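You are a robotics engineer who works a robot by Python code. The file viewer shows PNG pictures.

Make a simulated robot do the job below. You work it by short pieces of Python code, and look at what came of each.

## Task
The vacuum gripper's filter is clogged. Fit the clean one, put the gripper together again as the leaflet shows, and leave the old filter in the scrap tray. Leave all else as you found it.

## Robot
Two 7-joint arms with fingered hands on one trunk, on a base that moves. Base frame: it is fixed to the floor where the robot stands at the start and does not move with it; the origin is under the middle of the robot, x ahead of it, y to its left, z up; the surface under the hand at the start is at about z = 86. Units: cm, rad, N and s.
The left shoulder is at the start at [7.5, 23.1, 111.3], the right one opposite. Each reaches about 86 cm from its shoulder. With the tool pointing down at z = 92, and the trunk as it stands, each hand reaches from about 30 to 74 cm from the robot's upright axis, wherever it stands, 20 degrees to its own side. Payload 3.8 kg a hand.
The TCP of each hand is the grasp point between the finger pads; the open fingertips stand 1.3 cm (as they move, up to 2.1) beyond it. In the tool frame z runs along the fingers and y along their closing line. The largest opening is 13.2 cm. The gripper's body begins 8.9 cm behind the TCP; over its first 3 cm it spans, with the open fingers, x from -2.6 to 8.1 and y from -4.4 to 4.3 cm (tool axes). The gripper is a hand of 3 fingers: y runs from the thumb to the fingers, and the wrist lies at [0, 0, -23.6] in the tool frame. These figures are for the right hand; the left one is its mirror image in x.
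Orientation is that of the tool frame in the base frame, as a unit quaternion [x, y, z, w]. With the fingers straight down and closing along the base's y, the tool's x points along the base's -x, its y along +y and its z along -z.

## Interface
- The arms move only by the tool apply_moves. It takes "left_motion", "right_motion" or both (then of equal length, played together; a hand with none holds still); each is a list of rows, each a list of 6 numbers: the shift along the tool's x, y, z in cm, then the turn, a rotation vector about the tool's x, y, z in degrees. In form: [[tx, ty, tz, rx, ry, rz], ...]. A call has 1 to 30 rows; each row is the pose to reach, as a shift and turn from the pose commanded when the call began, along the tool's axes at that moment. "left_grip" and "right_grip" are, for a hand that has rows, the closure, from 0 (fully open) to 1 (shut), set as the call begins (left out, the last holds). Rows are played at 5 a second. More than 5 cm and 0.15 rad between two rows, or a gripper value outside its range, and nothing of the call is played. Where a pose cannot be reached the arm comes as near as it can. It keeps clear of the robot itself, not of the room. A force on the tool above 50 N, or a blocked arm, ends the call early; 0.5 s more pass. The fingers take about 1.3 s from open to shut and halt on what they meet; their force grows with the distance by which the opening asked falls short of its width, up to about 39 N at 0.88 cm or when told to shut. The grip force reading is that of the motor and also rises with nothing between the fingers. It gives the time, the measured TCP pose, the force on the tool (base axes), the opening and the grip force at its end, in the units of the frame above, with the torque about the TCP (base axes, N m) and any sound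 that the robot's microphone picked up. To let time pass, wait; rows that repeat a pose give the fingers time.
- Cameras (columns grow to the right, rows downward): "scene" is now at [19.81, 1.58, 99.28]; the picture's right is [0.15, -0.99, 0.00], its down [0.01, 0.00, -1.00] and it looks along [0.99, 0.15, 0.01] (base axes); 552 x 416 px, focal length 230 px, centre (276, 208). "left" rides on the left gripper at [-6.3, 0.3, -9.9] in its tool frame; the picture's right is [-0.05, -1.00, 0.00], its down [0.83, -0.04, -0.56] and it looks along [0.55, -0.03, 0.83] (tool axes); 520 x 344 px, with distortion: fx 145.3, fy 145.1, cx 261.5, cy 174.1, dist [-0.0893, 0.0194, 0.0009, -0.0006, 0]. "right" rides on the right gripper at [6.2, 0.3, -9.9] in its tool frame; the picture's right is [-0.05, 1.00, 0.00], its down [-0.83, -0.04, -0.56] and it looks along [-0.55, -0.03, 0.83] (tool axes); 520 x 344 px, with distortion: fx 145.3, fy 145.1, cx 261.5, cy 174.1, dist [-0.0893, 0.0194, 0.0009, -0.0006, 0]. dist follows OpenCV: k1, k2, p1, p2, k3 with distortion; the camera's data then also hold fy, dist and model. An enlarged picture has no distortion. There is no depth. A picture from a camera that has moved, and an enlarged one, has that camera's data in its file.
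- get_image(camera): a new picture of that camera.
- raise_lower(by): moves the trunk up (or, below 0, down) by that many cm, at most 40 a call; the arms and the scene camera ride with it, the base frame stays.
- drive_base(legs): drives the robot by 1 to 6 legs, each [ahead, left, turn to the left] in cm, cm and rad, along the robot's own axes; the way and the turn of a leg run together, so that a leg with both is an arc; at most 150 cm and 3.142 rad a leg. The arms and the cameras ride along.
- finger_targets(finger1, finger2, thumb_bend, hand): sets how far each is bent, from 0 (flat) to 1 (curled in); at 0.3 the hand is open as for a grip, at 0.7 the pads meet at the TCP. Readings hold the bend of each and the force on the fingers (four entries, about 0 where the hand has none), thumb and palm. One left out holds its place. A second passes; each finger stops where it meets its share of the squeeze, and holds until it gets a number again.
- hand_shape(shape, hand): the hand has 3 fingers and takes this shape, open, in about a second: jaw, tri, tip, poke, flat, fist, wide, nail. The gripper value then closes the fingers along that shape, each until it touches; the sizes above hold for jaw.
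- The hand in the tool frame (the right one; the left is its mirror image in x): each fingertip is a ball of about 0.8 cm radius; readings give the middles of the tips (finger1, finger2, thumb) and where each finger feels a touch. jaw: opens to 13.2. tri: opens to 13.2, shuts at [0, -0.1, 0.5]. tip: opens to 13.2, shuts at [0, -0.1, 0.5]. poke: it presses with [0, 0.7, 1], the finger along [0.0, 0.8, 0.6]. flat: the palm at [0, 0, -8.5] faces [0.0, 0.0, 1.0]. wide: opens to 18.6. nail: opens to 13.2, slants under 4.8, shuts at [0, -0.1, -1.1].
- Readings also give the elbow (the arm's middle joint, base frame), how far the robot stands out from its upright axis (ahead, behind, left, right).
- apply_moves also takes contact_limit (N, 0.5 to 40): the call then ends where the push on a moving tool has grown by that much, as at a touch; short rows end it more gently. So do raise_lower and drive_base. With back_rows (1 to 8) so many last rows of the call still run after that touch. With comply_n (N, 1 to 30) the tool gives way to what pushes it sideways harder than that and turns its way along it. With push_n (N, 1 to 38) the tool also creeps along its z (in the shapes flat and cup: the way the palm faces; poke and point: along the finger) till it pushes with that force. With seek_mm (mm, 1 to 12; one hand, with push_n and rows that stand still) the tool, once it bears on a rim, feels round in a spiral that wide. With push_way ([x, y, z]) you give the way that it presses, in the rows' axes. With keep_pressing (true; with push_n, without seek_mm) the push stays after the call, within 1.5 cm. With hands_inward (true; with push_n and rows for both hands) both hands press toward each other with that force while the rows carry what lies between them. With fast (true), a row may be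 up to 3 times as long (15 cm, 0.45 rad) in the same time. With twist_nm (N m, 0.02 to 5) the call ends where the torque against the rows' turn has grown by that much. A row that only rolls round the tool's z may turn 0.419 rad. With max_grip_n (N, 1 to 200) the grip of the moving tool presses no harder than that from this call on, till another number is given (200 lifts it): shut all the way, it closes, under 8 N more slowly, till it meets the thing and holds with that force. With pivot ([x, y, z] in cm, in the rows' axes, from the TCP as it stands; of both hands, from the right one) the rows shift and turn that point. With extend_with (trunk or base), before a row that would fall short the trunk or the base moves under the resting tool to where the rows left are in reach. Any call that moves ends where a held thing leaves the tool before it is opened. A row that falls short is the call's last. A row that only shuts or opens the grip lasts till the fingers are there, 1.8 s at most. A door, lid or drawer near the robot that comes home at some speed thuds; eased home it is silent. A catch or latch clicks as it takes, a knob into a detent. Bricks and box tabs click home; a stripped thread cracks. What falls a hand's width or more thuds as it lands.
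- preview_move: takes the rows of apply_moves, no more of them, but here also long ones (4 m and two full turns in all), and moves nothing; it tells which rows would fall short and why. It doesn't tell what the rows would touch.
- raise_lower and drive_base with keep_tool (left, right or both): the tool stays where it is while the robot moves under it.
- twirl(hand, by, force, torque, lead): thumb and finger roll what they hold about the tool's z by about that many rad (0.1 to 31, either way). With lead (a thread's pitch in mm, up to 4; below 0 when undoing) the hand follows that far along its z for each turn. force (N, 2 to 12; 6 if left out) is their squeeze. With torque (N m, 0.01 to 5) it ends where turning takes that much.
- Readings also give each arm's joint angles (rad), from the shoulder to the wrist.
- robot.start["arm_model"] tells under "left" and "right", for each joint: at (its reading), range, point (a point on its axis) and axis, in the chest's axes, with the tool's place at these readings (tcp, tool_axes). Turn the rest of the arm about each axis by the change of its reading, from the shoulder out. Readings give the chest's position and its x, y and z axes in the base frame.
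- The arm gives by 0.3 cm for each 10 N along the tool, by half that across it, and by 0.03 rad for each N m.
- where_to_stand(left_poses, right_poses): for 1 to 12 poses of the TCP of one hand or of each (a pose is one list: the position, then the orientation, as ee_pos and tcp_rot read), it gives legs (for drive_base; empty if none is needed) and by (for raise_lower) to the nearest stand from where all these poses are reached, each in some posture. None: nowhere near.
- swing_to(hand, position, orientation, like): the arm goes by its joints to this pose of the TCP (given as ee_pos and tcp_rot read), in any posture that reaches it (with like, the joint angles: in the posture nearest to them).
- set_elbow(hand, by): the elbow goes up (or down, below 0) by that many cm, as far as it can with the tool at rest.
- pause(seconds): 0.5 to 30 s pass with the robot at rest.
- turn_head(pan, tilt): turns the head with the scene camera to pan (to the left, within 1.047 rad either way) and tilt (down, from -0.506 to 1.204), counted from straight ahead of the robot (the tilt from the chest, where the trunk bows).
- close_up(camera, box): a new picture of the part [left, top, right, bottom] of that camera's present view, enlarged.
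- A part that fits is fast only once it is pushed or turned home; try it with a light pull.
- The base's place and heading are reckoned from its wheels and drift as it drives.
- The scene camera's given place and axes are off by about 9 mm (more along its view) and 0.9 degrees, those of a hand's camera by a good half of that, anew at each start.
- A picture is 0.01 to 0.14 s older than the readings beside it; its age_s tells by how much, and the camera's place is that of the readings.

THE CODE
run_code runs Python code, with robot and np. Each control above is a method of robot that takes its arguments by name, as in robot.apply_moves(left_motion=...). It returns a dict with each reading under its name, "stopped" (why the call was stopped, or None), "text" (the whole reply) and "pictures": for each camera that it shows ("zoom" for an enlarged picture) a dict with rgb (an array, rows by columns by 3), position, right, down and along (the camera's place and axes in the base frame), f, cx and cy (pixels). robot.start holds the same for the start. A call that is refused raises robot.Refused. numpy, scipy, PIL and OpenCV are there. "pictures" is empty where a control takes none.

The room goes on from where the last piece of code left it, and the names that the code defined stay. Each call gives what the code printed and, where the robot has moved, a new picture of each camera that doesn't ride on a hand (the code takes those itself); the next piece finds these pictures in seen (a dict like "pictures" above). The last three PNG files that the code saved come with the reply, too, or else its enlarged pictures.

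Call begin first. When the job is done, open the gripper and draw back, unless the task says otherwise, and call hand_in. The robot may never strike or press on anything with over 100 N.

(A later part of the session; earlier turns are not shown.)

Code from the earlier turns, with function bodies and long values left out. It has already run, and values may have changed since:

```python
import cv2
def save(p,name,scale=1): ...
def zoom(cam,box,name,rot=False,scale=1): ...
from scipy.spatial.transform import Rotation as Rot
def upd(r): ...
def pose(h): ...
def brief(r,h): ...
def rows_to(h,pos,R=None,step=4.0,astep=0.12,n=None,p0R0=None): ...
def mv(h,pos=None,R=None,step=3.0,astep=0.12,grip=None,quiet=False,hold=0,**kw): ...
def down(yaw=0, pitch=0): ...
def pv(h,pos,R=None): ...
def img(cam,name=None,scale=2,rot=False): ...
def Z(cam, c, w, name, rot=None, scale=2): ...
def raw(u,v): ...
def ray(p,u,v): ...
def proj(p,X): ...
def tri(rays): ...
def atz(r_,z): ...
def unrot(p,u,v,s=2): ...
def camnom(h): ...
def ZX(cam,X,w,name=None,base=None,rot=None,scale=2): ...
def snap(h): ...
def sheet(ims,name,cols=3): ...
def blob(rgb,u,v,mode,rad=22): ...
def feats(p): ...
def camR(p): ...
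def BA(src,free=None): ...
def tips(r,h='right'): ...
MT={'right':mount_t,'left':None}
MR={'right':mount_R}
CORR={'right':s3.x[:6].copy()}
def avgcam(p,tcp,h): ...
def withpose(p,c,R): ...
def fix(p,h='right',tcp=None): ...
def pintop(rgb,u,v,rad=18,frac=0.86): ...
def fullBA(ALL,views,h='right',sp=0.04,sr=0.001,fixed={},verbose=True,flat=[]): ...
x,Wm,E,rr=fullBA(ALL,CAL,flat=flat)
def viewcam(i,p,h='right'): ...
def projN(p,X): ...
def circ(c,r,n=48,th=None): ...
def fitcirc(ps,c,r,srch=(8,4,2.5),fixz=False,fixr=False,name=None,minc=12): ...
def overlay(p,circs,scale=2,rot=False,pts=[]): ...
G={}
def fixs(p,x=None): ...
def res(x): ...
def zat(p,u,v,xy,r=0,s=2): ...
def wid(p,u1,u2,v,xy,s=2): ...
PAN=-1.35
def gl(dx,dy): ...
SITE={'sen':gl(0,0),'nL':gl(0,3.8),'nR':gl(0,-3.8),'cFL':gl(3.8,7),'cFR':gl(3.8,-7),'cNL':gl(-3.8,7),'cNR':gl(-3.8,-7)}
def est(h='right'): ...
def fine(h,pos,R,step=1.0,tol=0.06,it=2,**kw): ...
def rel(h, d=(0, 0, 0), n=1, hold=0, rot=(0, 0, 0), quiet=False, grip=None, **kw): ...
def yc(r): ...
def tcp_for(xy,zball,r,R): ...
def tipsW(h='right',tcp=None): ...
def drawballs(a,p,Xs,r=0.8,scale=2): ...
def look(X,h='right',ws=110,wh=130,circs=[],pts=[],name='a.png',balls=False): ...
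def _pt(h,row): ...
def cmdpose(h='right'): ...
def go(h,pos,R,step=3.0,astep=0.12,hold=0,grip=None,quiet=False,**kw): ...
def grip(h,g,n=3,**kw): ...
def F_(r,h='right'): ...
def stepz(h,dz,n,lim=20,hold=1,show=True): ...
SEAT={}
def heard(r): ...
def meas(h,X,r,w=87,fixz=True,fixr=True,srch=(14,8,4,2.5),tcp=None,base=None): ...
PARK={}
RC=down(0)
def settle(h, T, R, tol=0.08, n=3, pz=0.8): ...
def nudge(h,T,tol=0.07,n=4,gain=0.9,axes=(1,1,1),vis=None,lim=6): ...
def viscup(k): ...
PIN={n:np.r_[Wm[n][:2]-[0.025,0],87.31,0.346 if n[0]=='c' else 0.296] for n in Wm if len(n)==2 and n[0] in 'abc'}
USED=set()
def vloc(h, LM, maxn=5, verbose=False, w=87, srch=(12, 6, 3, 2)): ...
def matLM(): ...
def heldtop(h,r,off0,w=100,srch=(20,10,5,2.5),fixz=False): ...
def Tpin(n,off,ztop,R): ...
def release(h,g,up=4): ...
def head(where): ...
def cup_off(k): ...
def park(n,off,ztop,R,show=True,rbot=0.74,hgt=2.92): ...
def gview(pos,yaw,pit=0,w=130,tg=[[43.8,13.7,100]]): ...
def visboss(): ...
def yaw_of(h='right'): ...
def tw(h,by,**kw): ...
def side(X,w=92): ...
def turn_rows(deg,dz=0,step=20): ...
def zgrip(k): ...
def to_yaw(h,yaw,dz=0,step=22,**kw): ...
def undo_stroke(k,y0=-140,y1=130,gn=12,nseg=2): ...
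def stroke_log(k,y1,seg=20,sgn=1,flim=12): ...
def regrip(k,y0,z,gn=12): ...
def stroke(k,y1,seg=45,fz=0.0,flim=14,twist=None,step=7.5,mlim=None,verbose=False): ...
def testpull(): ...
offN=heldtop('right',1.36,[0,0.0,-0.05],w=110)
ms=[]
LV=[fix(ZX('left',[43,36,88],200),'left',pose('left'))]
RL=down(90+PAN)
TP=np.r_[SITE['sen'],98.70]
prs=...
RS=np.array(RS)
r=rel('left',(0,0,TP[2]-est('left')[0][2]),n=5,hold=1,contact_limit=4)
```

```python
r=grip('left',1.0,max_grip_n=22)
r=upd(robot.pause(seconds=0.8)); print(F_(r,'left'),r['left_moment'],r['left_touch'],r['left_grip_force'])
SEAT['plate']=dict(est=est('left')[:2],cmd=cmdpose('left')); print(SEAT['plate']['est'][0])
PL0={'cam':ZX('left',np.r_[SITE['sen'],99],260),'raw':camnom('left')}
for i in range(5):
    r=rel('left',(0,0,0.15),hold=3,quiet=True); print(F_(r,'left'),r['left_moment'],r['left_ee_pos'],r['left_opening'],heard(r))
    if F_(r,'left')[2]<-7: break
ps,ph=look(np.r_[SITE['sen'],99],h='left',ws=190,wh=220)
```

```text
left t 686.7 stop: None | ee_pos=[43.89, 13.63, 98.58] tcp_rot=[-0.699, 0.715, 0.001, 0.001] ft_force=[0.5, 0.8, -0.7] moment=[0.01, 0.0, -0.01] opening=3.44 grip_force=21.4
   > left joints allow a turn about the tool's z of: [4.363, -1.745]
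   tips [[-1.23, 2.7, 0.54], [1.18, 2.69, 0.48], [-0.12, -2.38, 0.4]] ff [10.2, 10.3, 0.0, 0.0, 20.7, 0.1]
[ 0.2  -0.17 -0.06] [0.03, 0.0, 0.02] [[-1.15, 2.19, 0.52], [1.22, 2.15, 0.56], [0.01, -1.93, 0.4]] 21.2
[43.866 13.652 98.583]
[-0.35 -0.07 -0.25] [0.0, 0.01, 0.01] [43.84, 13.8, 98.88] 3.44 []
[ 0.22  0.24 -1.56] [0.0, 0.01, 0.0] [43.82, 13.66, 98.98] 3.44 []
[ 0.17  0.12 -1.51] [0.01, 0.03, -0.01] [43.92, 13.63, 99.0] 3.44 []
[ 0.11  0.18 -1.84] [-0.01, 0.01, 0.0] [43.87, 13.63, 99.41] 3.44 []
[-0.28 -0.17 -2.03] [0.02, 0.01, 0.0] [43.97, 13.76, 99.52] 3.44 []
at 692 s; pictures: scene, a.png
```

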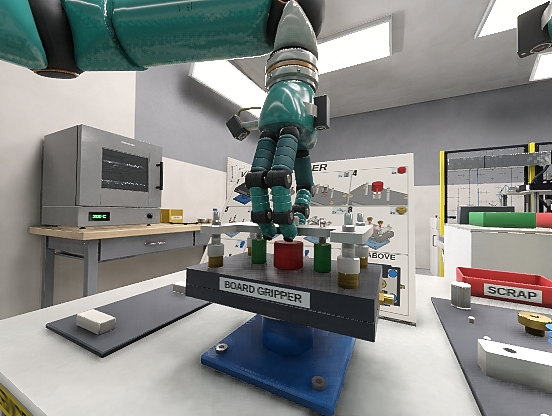

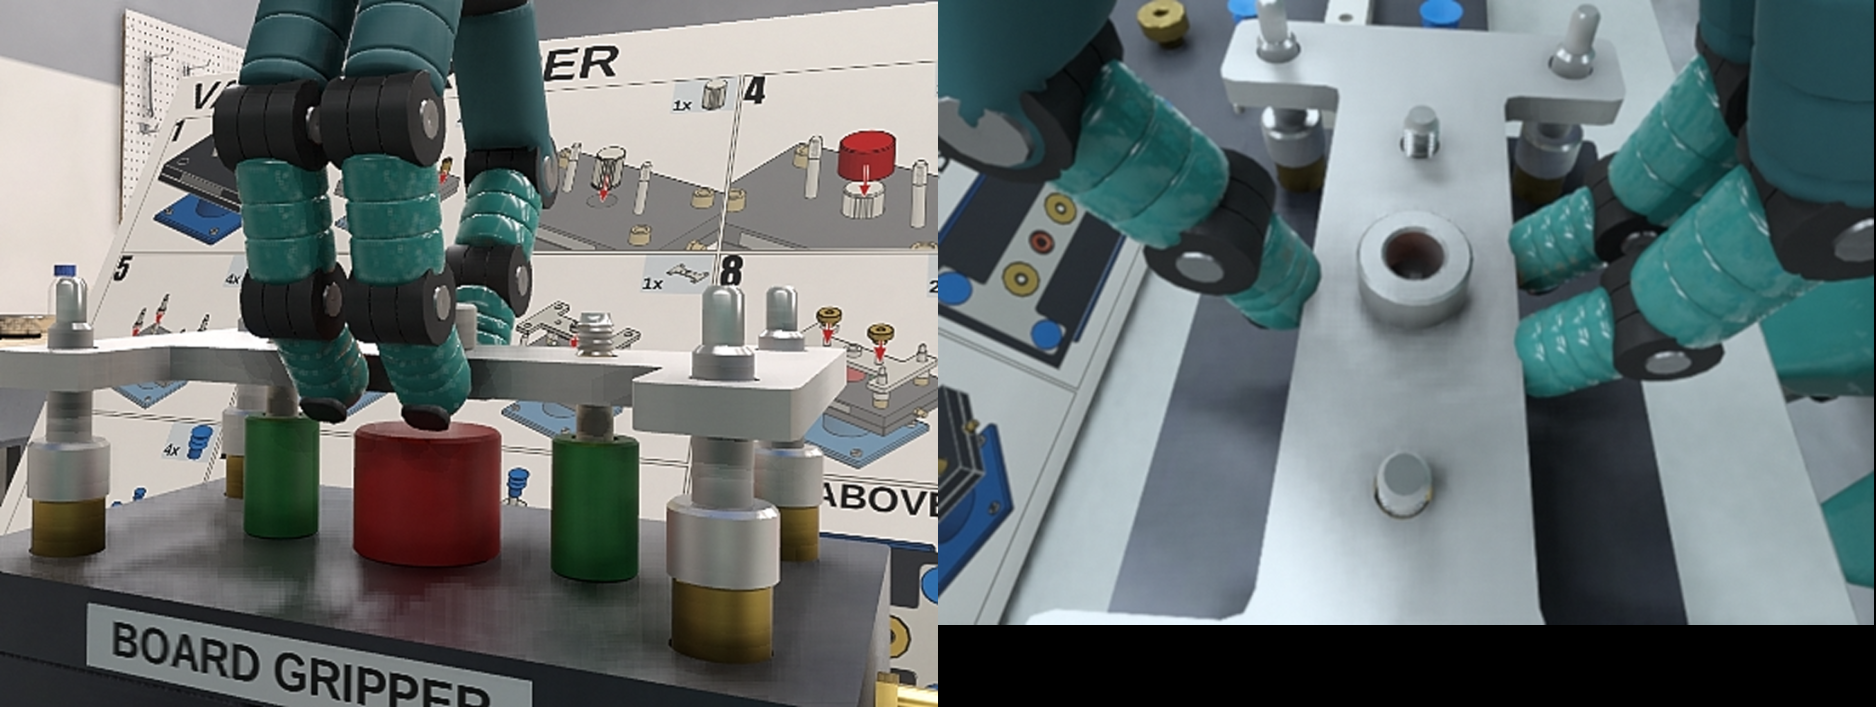

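```python
WAY=[]
for i in range(10):
    r=rel('left',(0,0,0.3),n=2,hold=2,quiet=True,contact_limit=5); p,Rt,b=est('left'); print(F_(r,'left'),r['left_moment'],p,r['stopped'],heard(r))
    WAY.append((p,Rt,ZX('left',np.r_[SITE['sen'],p[2]],260),ZX('scene',np.r_[SITE['sen'],100],200)))
    if r['stopped']: break
ps,ph=look(np.r_[SITE['sen'],99.5],h='left',ws=210,wh=260)
```

```text
[ 0.13  0.01 -1.95] [0.01, 0.03, -0.04] [43.903 13.801 99.842] None []
[ 0.33 -0.54 -2.07] [-0.01, 0.0, 0.02] [ 43.813  13.737 100.19 ] None []
[-0.24  0.17 -1.64] [-0.02, -0.02, -0.03] [ 43.926  13.721 100.39 ] None []
[ 0.3   0.01 -2.05] [0.01, -0.03, 0.02] [ 43.755  13.654 100.577] None []
[-0.01  0.18 -1.95] [0.0, -0.04, 0.02] [ 43.701  13.591 100.986] None []
[ 0.02 -0.24 -2.1 ] [-0.03, 0.02, 0.0] [ 43.721  13.703 101.331] None []
[-0.06 -0.02 -1.58] [-0.03, -0.01, -0.01] [ 43.741  13.674 101.513] None []
[-0.35 -0.05 -1.94] [0.0, -0.02, 0.01] [ 43.666  13.697 101.927] None []
[ 0.   -0.14 -2.22] [0.04, 0.04, 0.04] [ 43.661  13.582 102.203] None []
[-0.18  0.32 -2.03] [-0.03, 0.0, -0.02] [ 43.65   13.675 102.547] None []
at 702 s; pictures: scene, a.png
```

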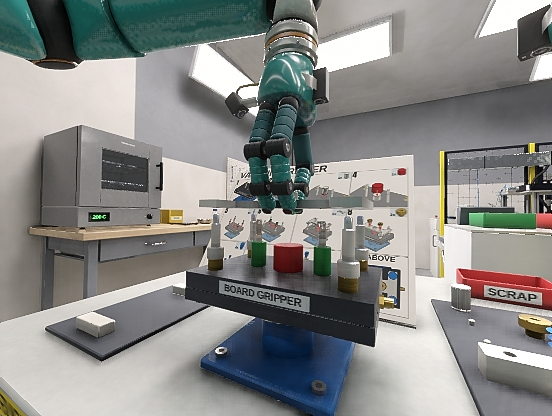

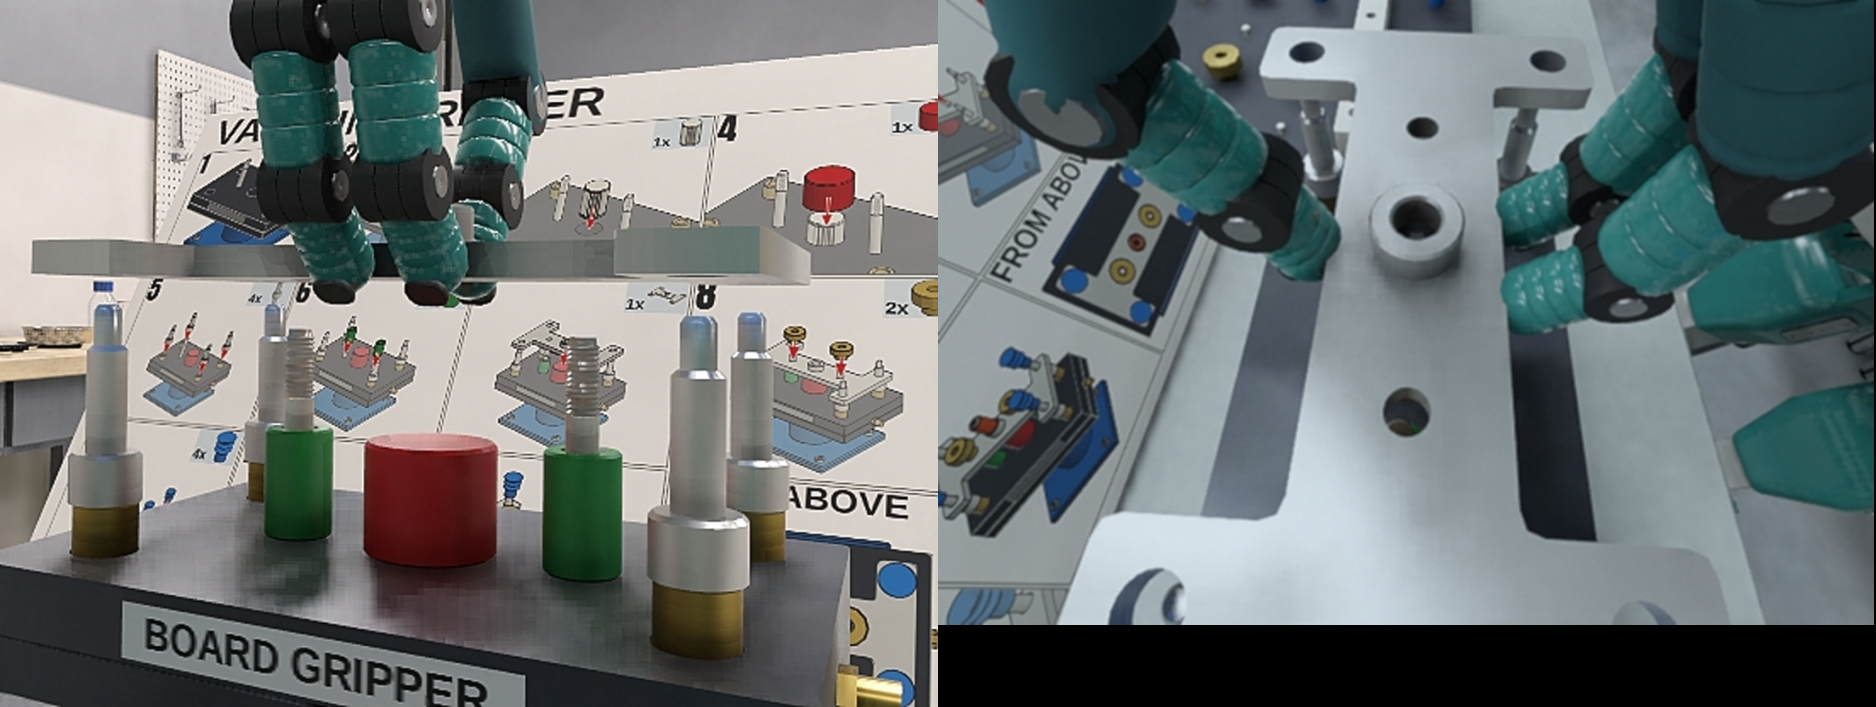

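```python
go('left',[43.7,13.7,105],RL,step=0.8,quiet=True)
go('left',[43.5,36.1,105],RL,step=2,quiet=True)
RLR=down(PAN)
go('left',[43.5,36.1,104],RLR,astep=0.07,quiet=True)
TR=np.array([43.5,36.1,89.1])
go('left',TR+[0,0,2],RLR,step=1.5,quiet=True,hold=1)
nudge('left',TR+[0,0,2],tol=0.15)
upd(robot.turn_head(pan=0.9,tilt=0.3))
r=rel('left',(0,0,-2.6),n=17,contact_limit=3)
r=upd(robot.pause(seconds=0.8)); print(F_(r,'left'),r['left_moment'],est('left')[0])
ps,ph=look(TR,h='left',ws=200,wh=330)
```

```text
nudged 1 err [-0.077  0.041  0.069] tilt deg [0.115 0.217]
left t 719.3 stop: stopped in row 17 (left hand): the force on the tool changed by as much as was asked; the commanded pose now lies on the row's line, as far along as the tool got | ee_pos=[43.4, 36.11, 88.86] tcp_rot=[0.011, 1.0, 0.001, 0.001] ft_force=[-0.6, 0.4, -1.6] moment=[-0.02, 0.0, 0.03] opening=3.45 grip_force=22.4
   > left joints allow a turn about the tool's z of: [2.094, -3.84] / stopped in row 17 (left hand): the force on the tool changed by as much as was asked; the commanded pose now lies on the row's line, as far along as the tool got
[ 0.13 -0.25 -1.67] [-0.02, -0.01, -0.02] [43.353 36.132 88.771]
at 720 s; pictures: scene, a.png
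```

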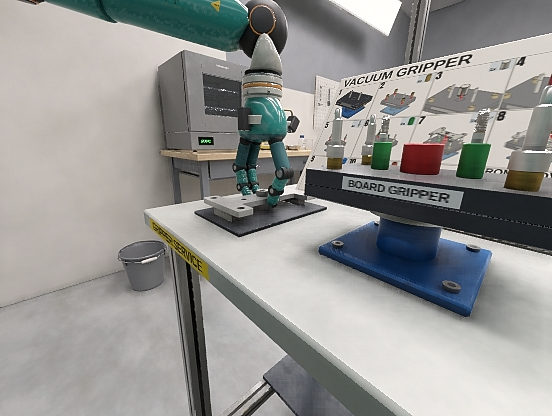

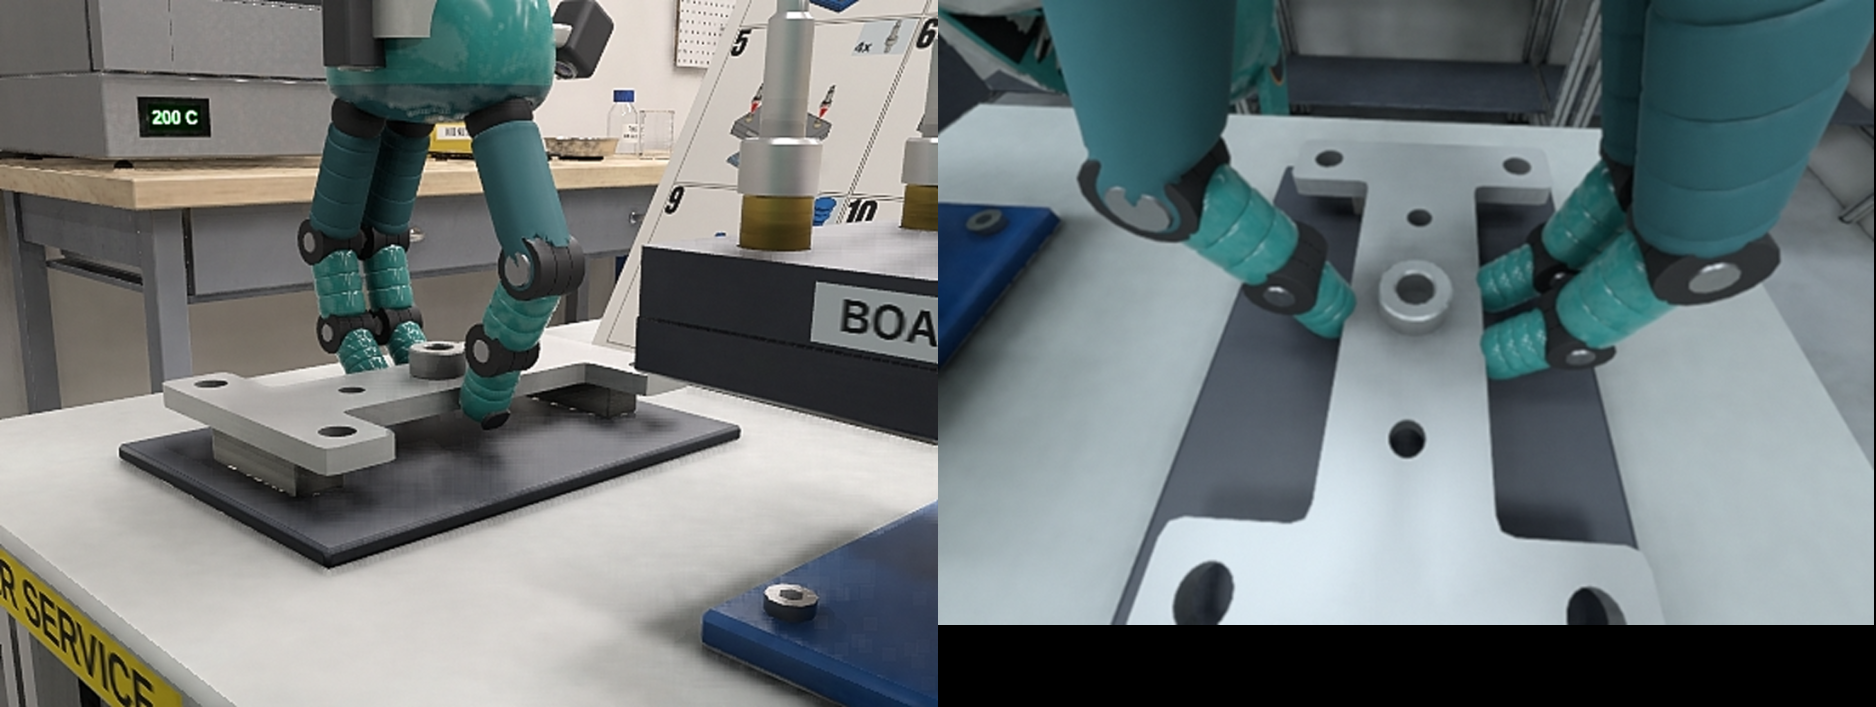

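```python
r=rel('left',(0,0,-0.08),hold=3,quiet=True); print(F_(r,'left'))
PARK['plate']=dict(est=est('left')[:2],cam=ZX('left',TR,260)); print(PARK['plate']['est'][0])
grip('left',0.56)
rel('left',(0,0,9),n=9,quiet=True)
head('g')
upd(robot.hand_shape(shape='jaw',hand='right'))
GV=[]
tg=[[43.8,13.7,98]]
gview([44,10,108],30,tg=tg); gview([46,13.7,107],0,tg=tg); gview([43.8,13.7,106],-90+PAN,tg=tg)
gp2=[v[0] for v in GV]
for k,c,r in [('cap',np.r_[SITE['sen'],97.7],1.62),('studL',np.r_[SITE['nL'],100.5],0.3),('studR',np.r_[SITE['nR'],100.5],0.3),('spL',np.r_[SITE['nL'],97.85],0.88),('spR',np.r_[SITE['nR'],97.85],0.88)]:
    x,m,n=fitcirc(gp2,c,r,srch=(6,4,2)); G[k]=x; print(k,x,round(m,2),n)
sheet([overlay(p,[G[k] for k in ['cap','studL','studR','spL','spR']],2)[::2,::2] for p in gp2],'b.png')
CAPREF=ZX('scene',np.r_[SITE['sen'],96.5],100,'a.png')
```

```text
[-0.18 -0.21 -0.41]
[43.412 36.222 88.767]
left t 722.6 stop: None | ee_pos=[43.45, 36.28, 88.65] tcp_rot=[0.011, 1.0, 0.002, 0.001] ft_force=[-0.2, -1.3, -0.8] moment=[-0.01, 0.0, 0.04] opening=5.74 grip_force=0.1
   > left joints allow a turn about the tool's z of: [2.094, -3.84]
   tips [[-1.25, 3.69, 0.55], [1.24, 3.74, 0.5], [0.06, -3.81, 0.33]] ff [0.1, 0.0, 0.0, 0.0, 0.0, 0.0]
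cap [43.817 13.723 97.772  1.59 ] 0.54 119
studL [ 43.885  17.556 100.444   0.308] 0.26 103
studR [ 43.656   9.907 100.524   0.312] 0.27 135
spL [43.845 17.508 97.878  0.898] 0.34 126
spR [43.636  9.939 97.955  0.899] 0.41 111
at 734 s; pictures: scene, b.png, a.png
```

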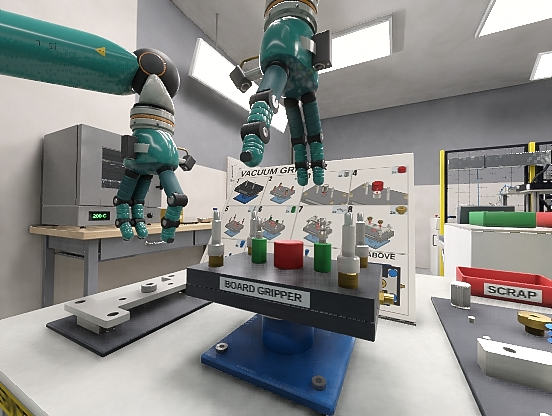

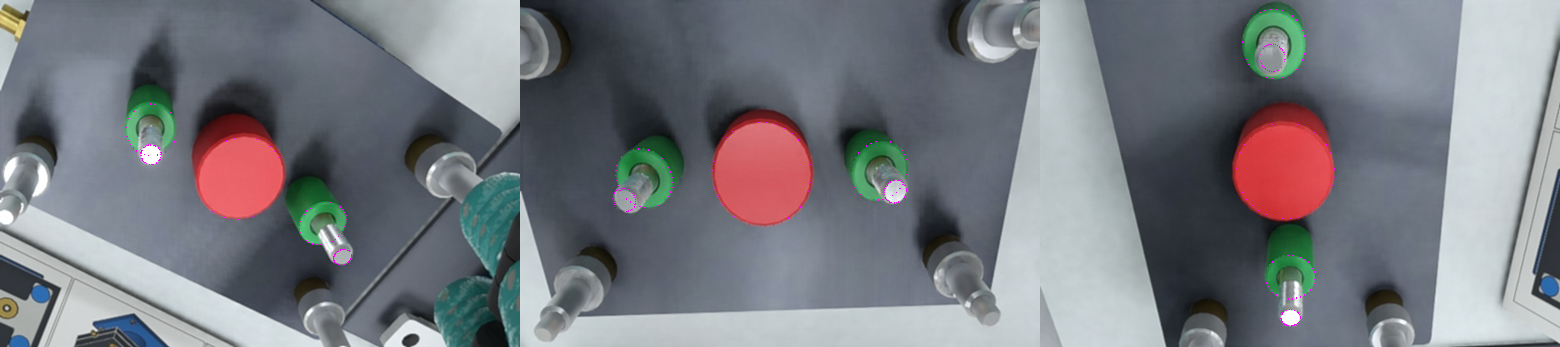

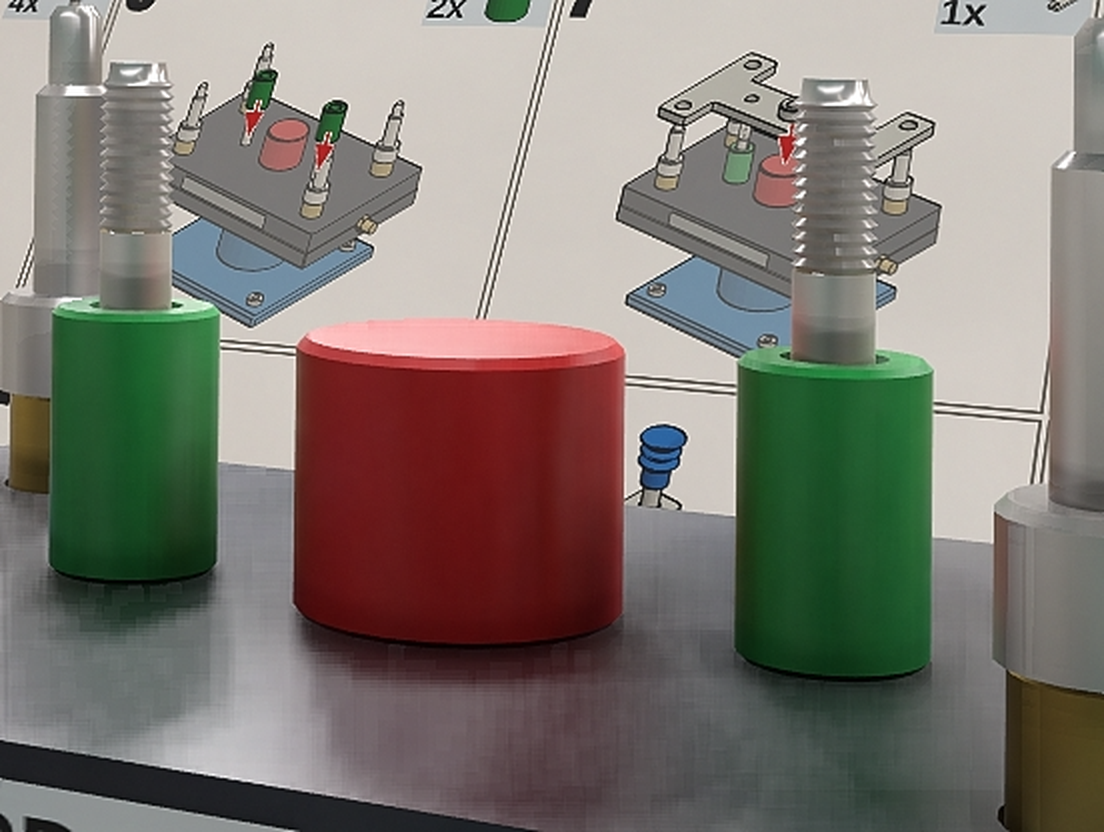

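```python
RG=down(-90+PAN)
def viscirc(k,w=100,fixz=True,srch=(14,8,4,2.5),lim=0.8):
    def f():
        x,m,n,ph=meas('right',G[k][:3],G[k][3],w=w,fixz=fixz,srch=srch); e=x[:3]-G[k][:3]
        if m>lim or np.linalg.norm(e)>0.3: print('poor fit',k,m,e); return np.zeros(3)
        return e
    return f
Tc=tcp_for(SITE['sen'],96.85,1.64,RG); print(Tc)
go('right',Tc+[0,0,7],RG,grip=0.62,quiet=True,hold=4)
go('right',Tc+[0,0,2.6],RG,step=0.8,quiet=True,hold=1,contact_limit=4)
nudge('right',Tc+[0,0,2.6],axes=(1,1,0),tol=0.1)
r=rel('right',(0,0,Tc[2]-est()[0][2]),n=6,hold=1,contact_limit=4,quiet=True); assert not r['stopped']
nudge('right',Tc,tol=0.07)
r=grip('right',1.0,max_grip_n=12)
SEAT['cap']=dict(est=est()[:2])
stepz('right',0.15,5,lim=9,hold=2)
ps,ph=look(np.r_[SITE['sen'],96.8],ws=110,wh=160)
```

```text
[43.693 13.727 97.32 ]
  nudged 0 err [ 0.087 -0.032 -0.09 ] tilt deg [ 0.082 -0.093]
  nudged 4 err [ 0.23  -0.017  0.039] tilt deg [ 0.058 -0.123]
right t 744.1 stop: None | ee_pos=[43.91, 13.75, 97.42] tcp_rot=[0.715, 0.699, -0.001, 0.001] ft_force=[-0.5, 0.3, -0.2] moment=[-0.02, 0.04, 0.01] opening=2.62 grip_force=9.3
   > right joints allow a turn about the tool's z of: [1.92, -4.538]
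   tips [[1.15, 2.02, 0.54], [-1.26, 1.93, 0.44], [-0.04, -2.1, 0.31]] ff [3.5, 4.0, 0.0, 0.0, 8.2, 0.0]
0 [43.73, 13.69, 97.55] [-0.97  0.68 -0.3 ] [0.0, 0.04, 0.03] op 2.56 gf 11.6 None []
1 [43.76, 13.73, 97.64] [ 0.01  0.32 -0.11] [-0.01, 0.03, -0.04] op 2.56 gf 12.5 None []
2 [43.68, 13.69, 97.86] [-0.06 -0.1   0.28] [-0.01, -0.04, 0.0] op 2.56 gf 11.9 None []
3 [43.76, 13.64, 98.08] [-0.3   0.24  0.38] [0.01, -0.03, 0.0] op 2.56 gf 12.0 None []
4 [43.68, 13.66, 98.19] [-0.61 -0.02 -0.36] [0.01, 0.02, -0.01] op 2.56 gf 12.3 None []
at 748 s; pictures: scene, a.png
```

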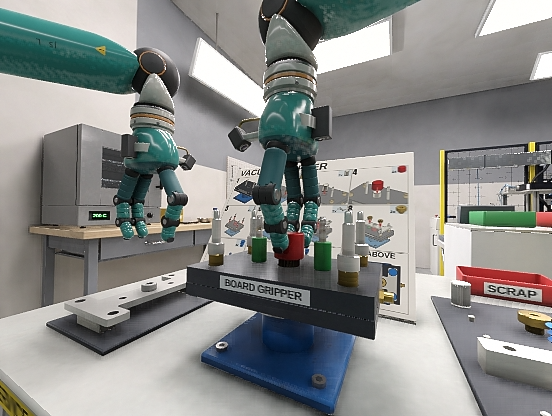

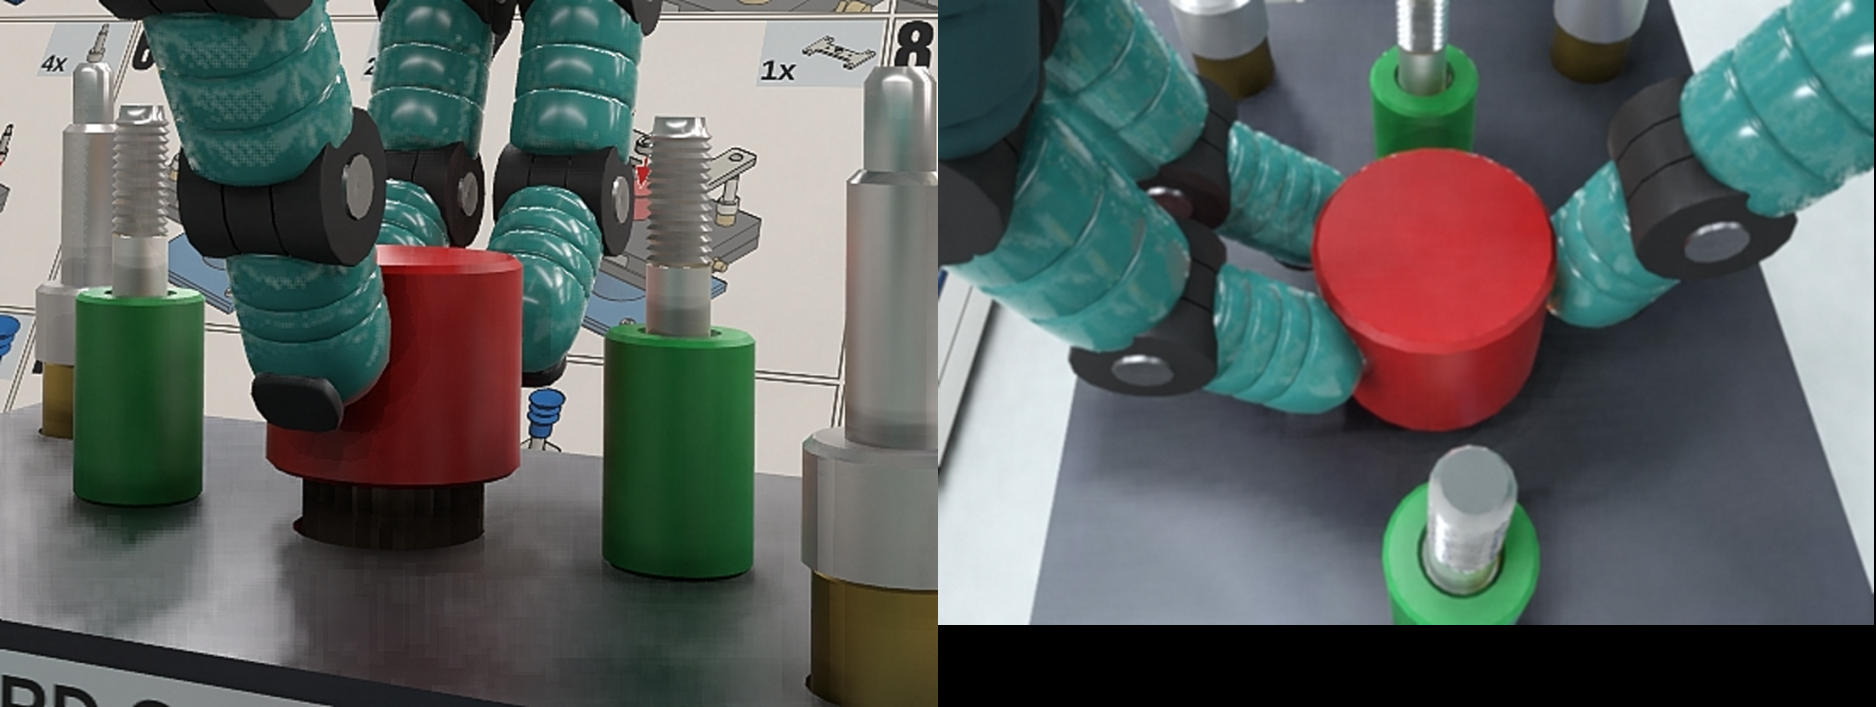

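```python
r=rel('right',(0,0,2.4),n=12,contact_limit=4); assert not r['stopped']
r=rel('right',(0,0,6),n=6,quiet=True,contact_limit=4)
offK=heldtop('right',1.6,[0,0.0,-0.45],w=120)
OLDREF=ZX('scene',np.r_[SITE['sen'],96.5],100,'b.png')
go('right',[50,-10,107],down(-60),quiet=True)
head('m')
go('right',[62,-15.4,100],RC,quiet=True)
Tk=np.r_[64.6,-15.4,86.68+2.7]-RC.apply(offK); print(Tk)
go('right',Tk+[0,0,1.5],RC,step=1.5,quiet=True,hold=1)
r=rel('right',(0,0,-1.9),n=12,contact_limit=2.5)
r=upd(robot.pause(seconds=0.6)); print(F_(r),est()[0]-Tk)
ps,ph=look(Tk,ws=140,wh=200)
```

```text
right t 750.9 stop: None | ee_pos=[43.7, 13.56, 100.54] tcp_rot=[0.715, 0.699, -0.001, 0.001] ft_force=[0.8, -0.3, 0.0] moment=[-0.03, 0.02, -0.03] opening=2.56 grip_force=11.4
   > right joints allow a turn about the tool's z of: [1.92, -4.363]
  held top in tool [ 0.133  0.193 -0.674] 0.38 48
[ 64.733 -15.593  88.706]
right t 764.2 stop: stopped in row 11 (right hand): the force on the tool changed by as much as was asked; the commanded pose now lies on the row's line, as far along as the tool got | ee_pos=[64.64, -15.68, 88.82] tcp_rot=[0.001, 1.0, -0.001, 0.002] ft_force=[0.7, 0.8, 0.9] moment=[0.02, 0.0, -0.02] opening=2.56 grip_force=12.1
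   > right joints allow a turn about the tool's z of: [4.014, -1.92] / stopped in row 11 (right hand): the force on the tool changed by as much as was asked; the commanded pose now lies on the row's line, as far along as the tool got
[0.11 0.39 0.77] [-0.047 -0.054  0.086]
at 765 s; pictures: scene, b.png, a.png
```

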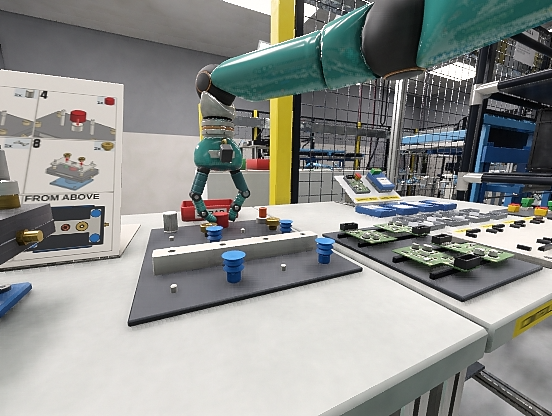

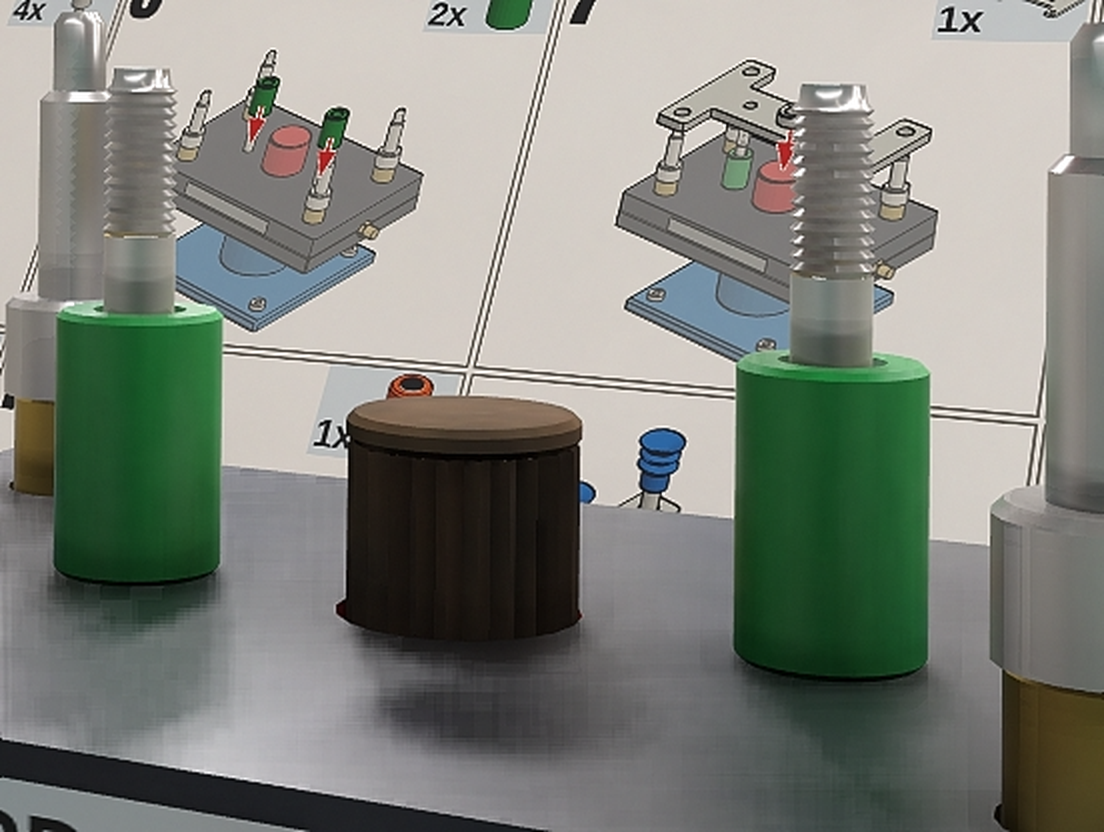

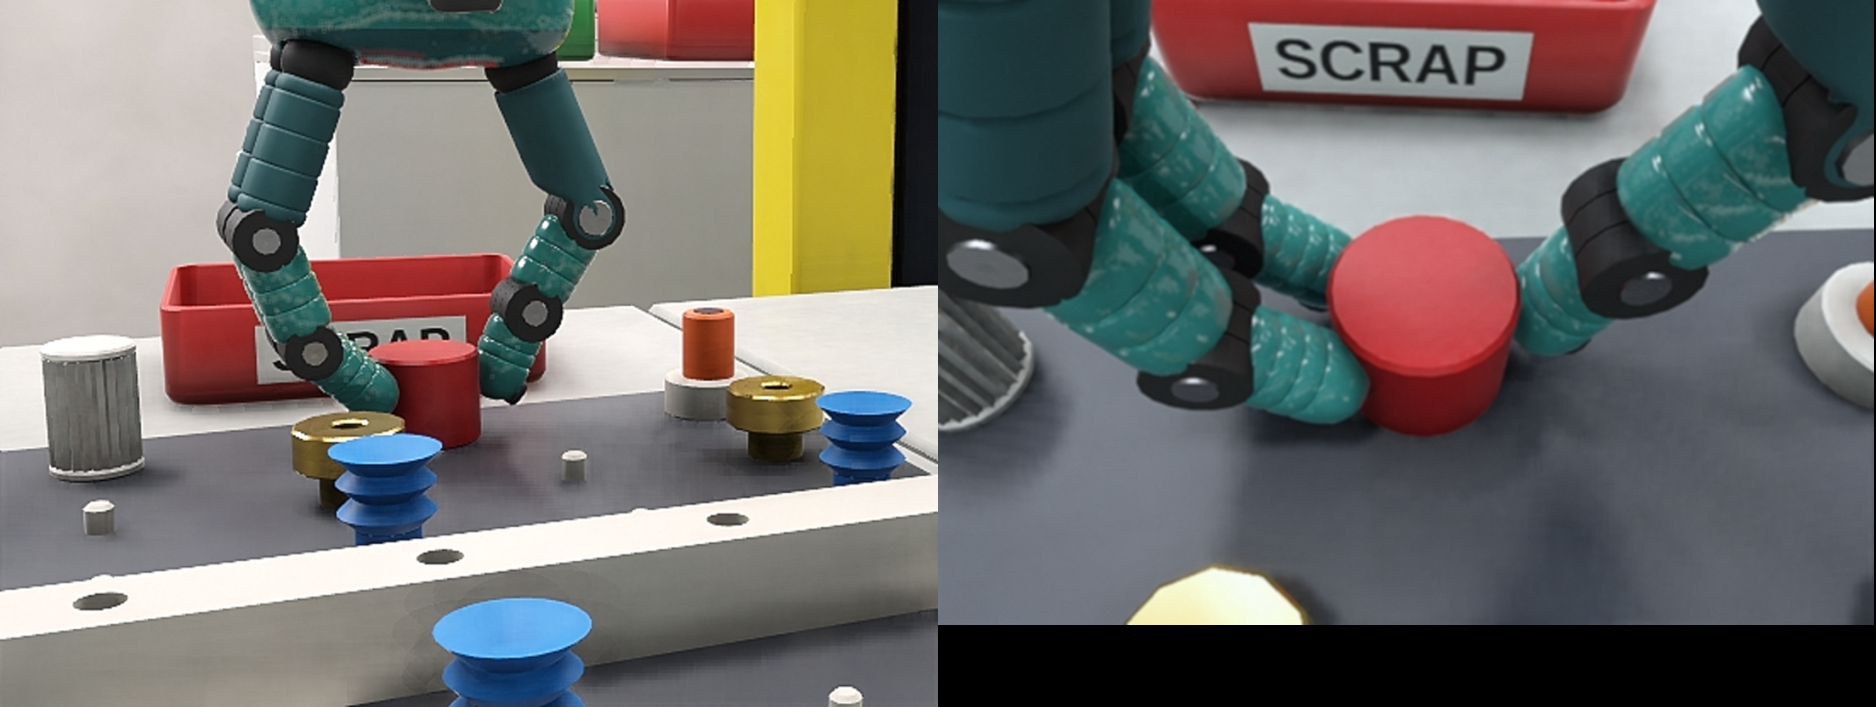

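```python
release('right',0.62,up=5)
x,m,n,ph=meas('right',np.r_[64.6,-15.4,89.4],1.6,w=110,fixz=False); print('cap',x,m); G['capP']=x
go('right',[64,-15,104],RC,quiet=True,grip=0.0,hold=2)
V1=fix(ZX('right',[76,-12,88],220,'a.png',rot=False),'right',pose('right'))
go('right',[60,-12,104],down(70),quiet=True,hold=1)
V2=fix(ZX('right',[70,-6,92],260,'b.png',rot=False),'right',pose('right'))
V3=fixs(ZX('scene',[66,-6,98],260,'c.png'))
for pos,R in [([77,-16,92],RC),([78,-16,91],down(0,-20)),([65,-6.5,90],down(90))]:
    t=robot.preview_move(right_motion=rows_to('right',pos,R,n=6))['text']; print(t)
```

```text
released, opening 4.99 None []
cap [ 64.848 -15.428  89.223   1.6  ] 0.5850971418175902
right hand would fall short: row 4, 5, 6 (row 4: the arm is stretched; short by 3.5 cm and 0.209 rad; no clear posture reaches the last pose from here; it does with the base 20.0 cm ahead and 0.0 to the left; with extend_with the robot looks for a place from which the rows are in reach)
right fingertips at the last pose, as now bent (base frame): [[75.8, -8.8, 91.4], [78.2, -8.8, 91.4], [76.9, -23.7, 91.5]]
right hand would fall short: row 6 (row 6: the arm is stretched; short by 0.7 cm and 0.035 rad; the last pose is in reach with the trunk moved by -5.0 cm; with extend_with the robot looks for a place from which the rows are in reach)
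right fingertips at the last pose, as now bent (base frame): [[77.1, -8.8, 90.0], [79.3, -8.8, 90.8], [78.1, -23.7, 90.5]]
every row is in reach
right fingertips at the last pose, as now bent (base frame): [[57.7, -7.8, 89.4], [57.7, -5.4, 89.4], [72.6, -6.7, 89.5]]
at 772 s; pictures: scene, a.png, b.png, c.png
```

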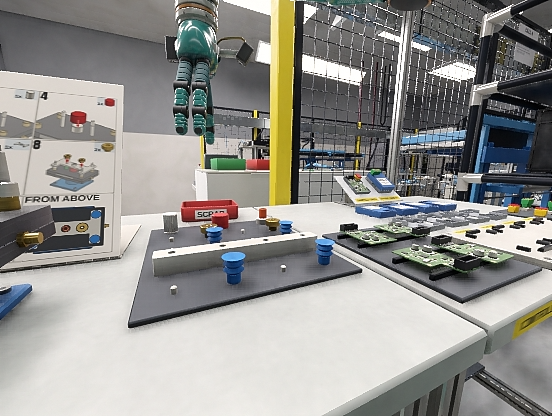

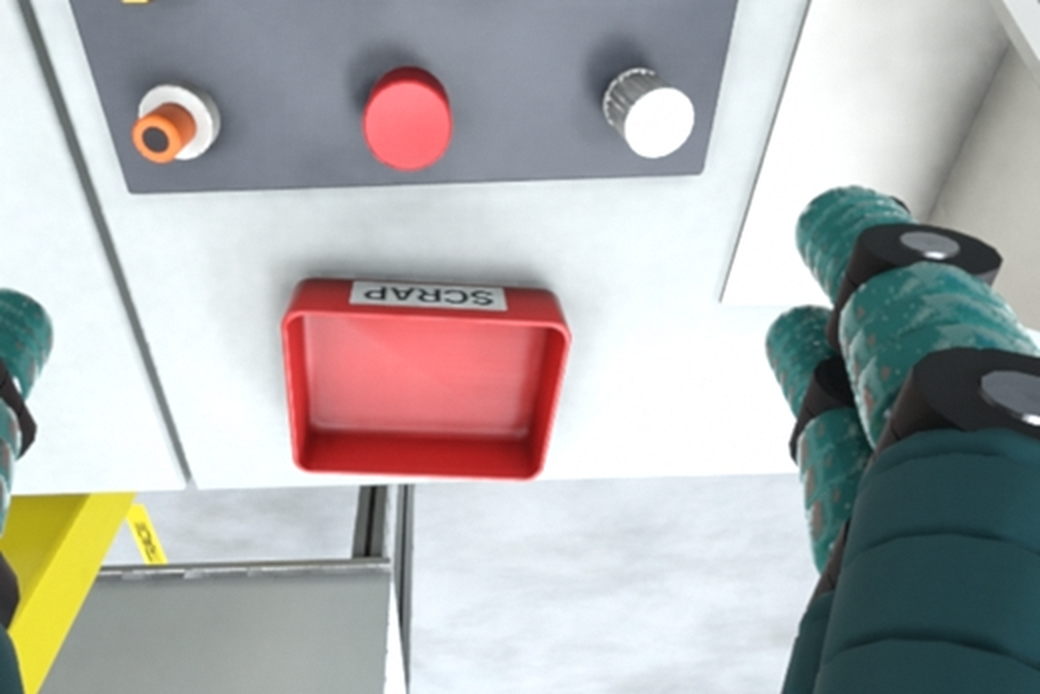

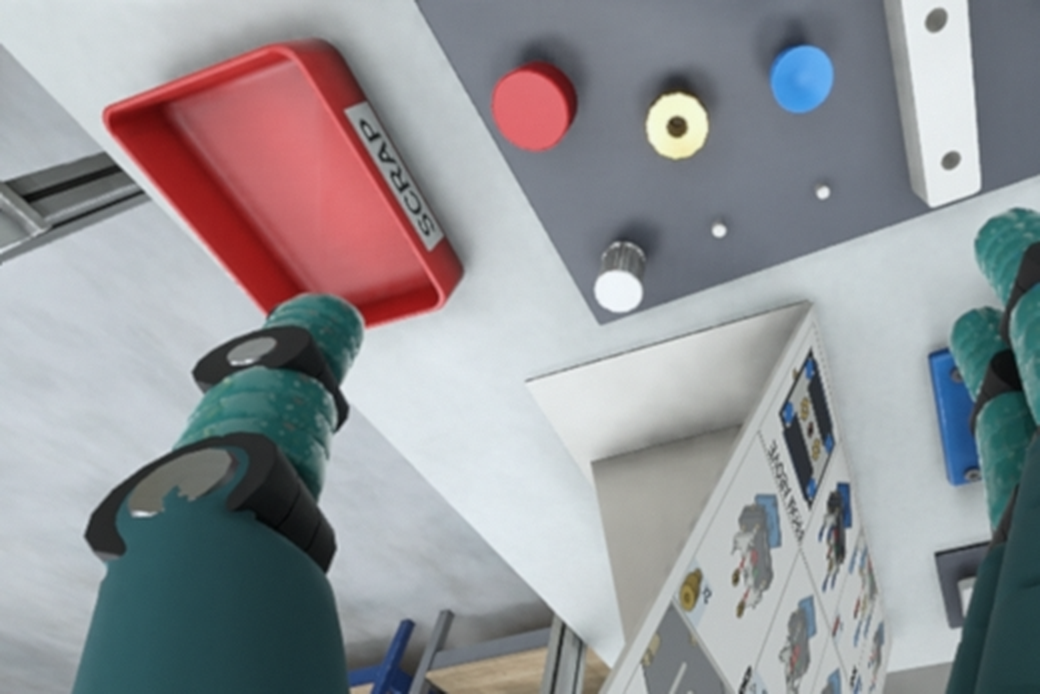

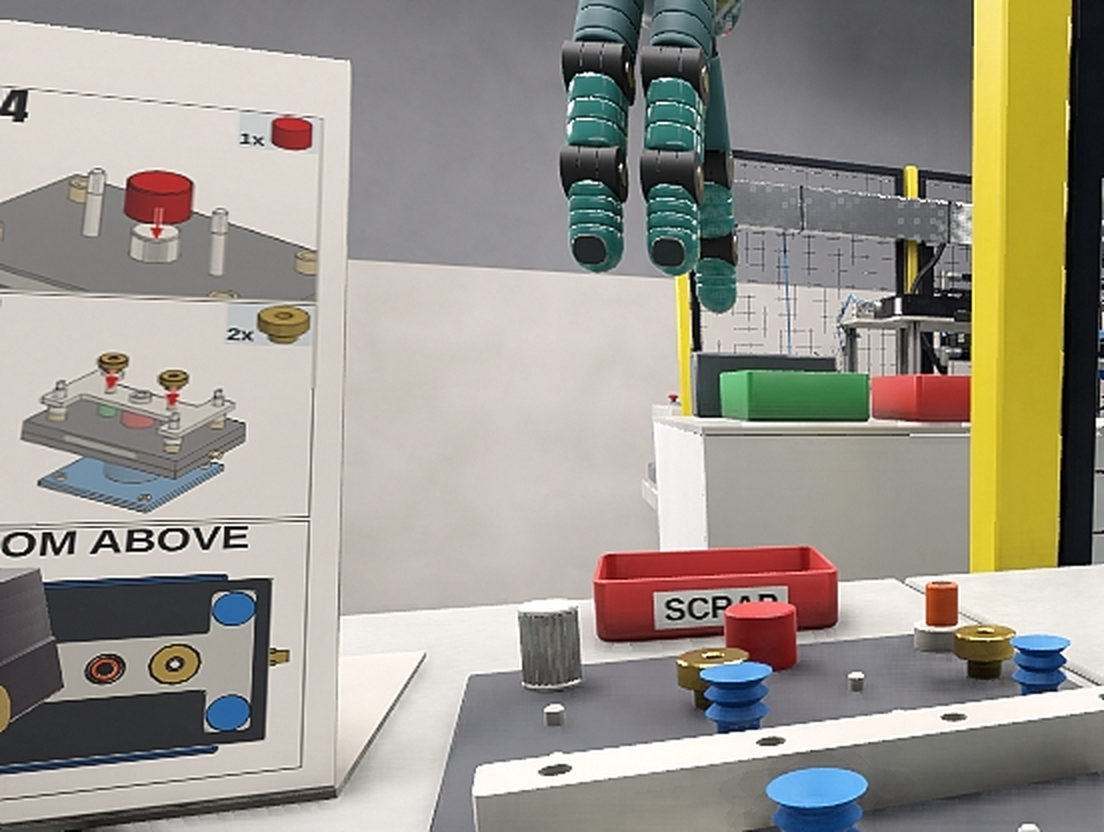

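```python
def R2(p,uv): return ray(p,uv[0]/2,uv[1]/2)
for nm,a,b,c in [('near -y',(283,318),(293,42),(838,572)),('near +y',(571,331),(444,303),(595,582)),('far -y',(294,468),(104,113),(808,547)),('far +y',(541,476),None,(600,553))]:
    rs=[R2(V1,a),R2(V3,c)]+([R2(V2,b)] if b else []); print(nm,*tri(rs))
print('foot rear',*tri([R2(V1,(721,302)),R2(V2,(527,381)),R2(V3,(426,652))]))
print('foot front',*tri([R2(V2,(810,301)),R2(V3,(337,792))]))
# leaflet plane & top corner
LP=np.array([v for k,v in Wm.items() if k.startswith('leaf')]); c=LP.mean(0); nrm_=np.linalg.svd(LP-c)[2][2]; print('leaflet normal',nrm_,c)
for uv in [(351,60),(345,300),(341,520),(336,785)]:
    o,d=R2(V3,uv); print(o+d*((c-o)@nrm_)/(d@nrm_))
for pos,R in [([76,-15.5,90],down(0,-25)),([76,-15.5,89],down(0,-30)),([76,-15.5,96],down(0,-30))]:
    t=robot.preview_move(right_motion=rows_to('right',pos,R,n=6))['text']; print(t)
```

```text
near -y [ 72.459 -21.505  89.413] [0.27107671798414296, 0.04699205185800018, 0.2697596289539884]
near +y [74.162 -8.913 89.41 ] [0.08458718378966787, 0.017255433779476134, 0.07729091769574262]
far -y [ 81.751 -22.521  89.479] [0.21225811612316567, 0.1618346517939555, 0.09068341746894992]
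far +y [83.215 -9.883 89.543] [0.03520969643539931, 0.03520969643540539]
foot rear [74.964 -0.865 86.293] [0.09755450403754615, 0.11923988252315786, 0.07810382597948048]
foot front [55.983  0.379 86.361] [0.10430742388082234, 0.10430742388083844]
leaflet normal [-0.864  0.058  0.5  ] [63.841 12.711 99.048]
[ 70.727  -0.667 112.521]
[ 64.949  -0.272 102.479]
[60.445 -0.008 94.657]
[55.809  0.268 86.604]
every row is in reach
right fingertips at the last pose, as now bent (base frame): [[75.2, -8.3, 88.9], [77.3, -8.3, 89.9], [76.1, -23.2, 89.5]]
every row is in reach
right fingertips at the last pose, as now bent (base frame): [[75.3, -8.3, 87.8], [77.3, -8.3, 89.0], [76.2, -23.2, 88.5]]
every row is in reach
right fingertips at the last pose, as now bent (base frame): [[75.3, -8.3, 94.8], [77.3, -8.3, 96.0], [76.2, -23.2, 95.5]]
at 772 s; pictures: scene
```

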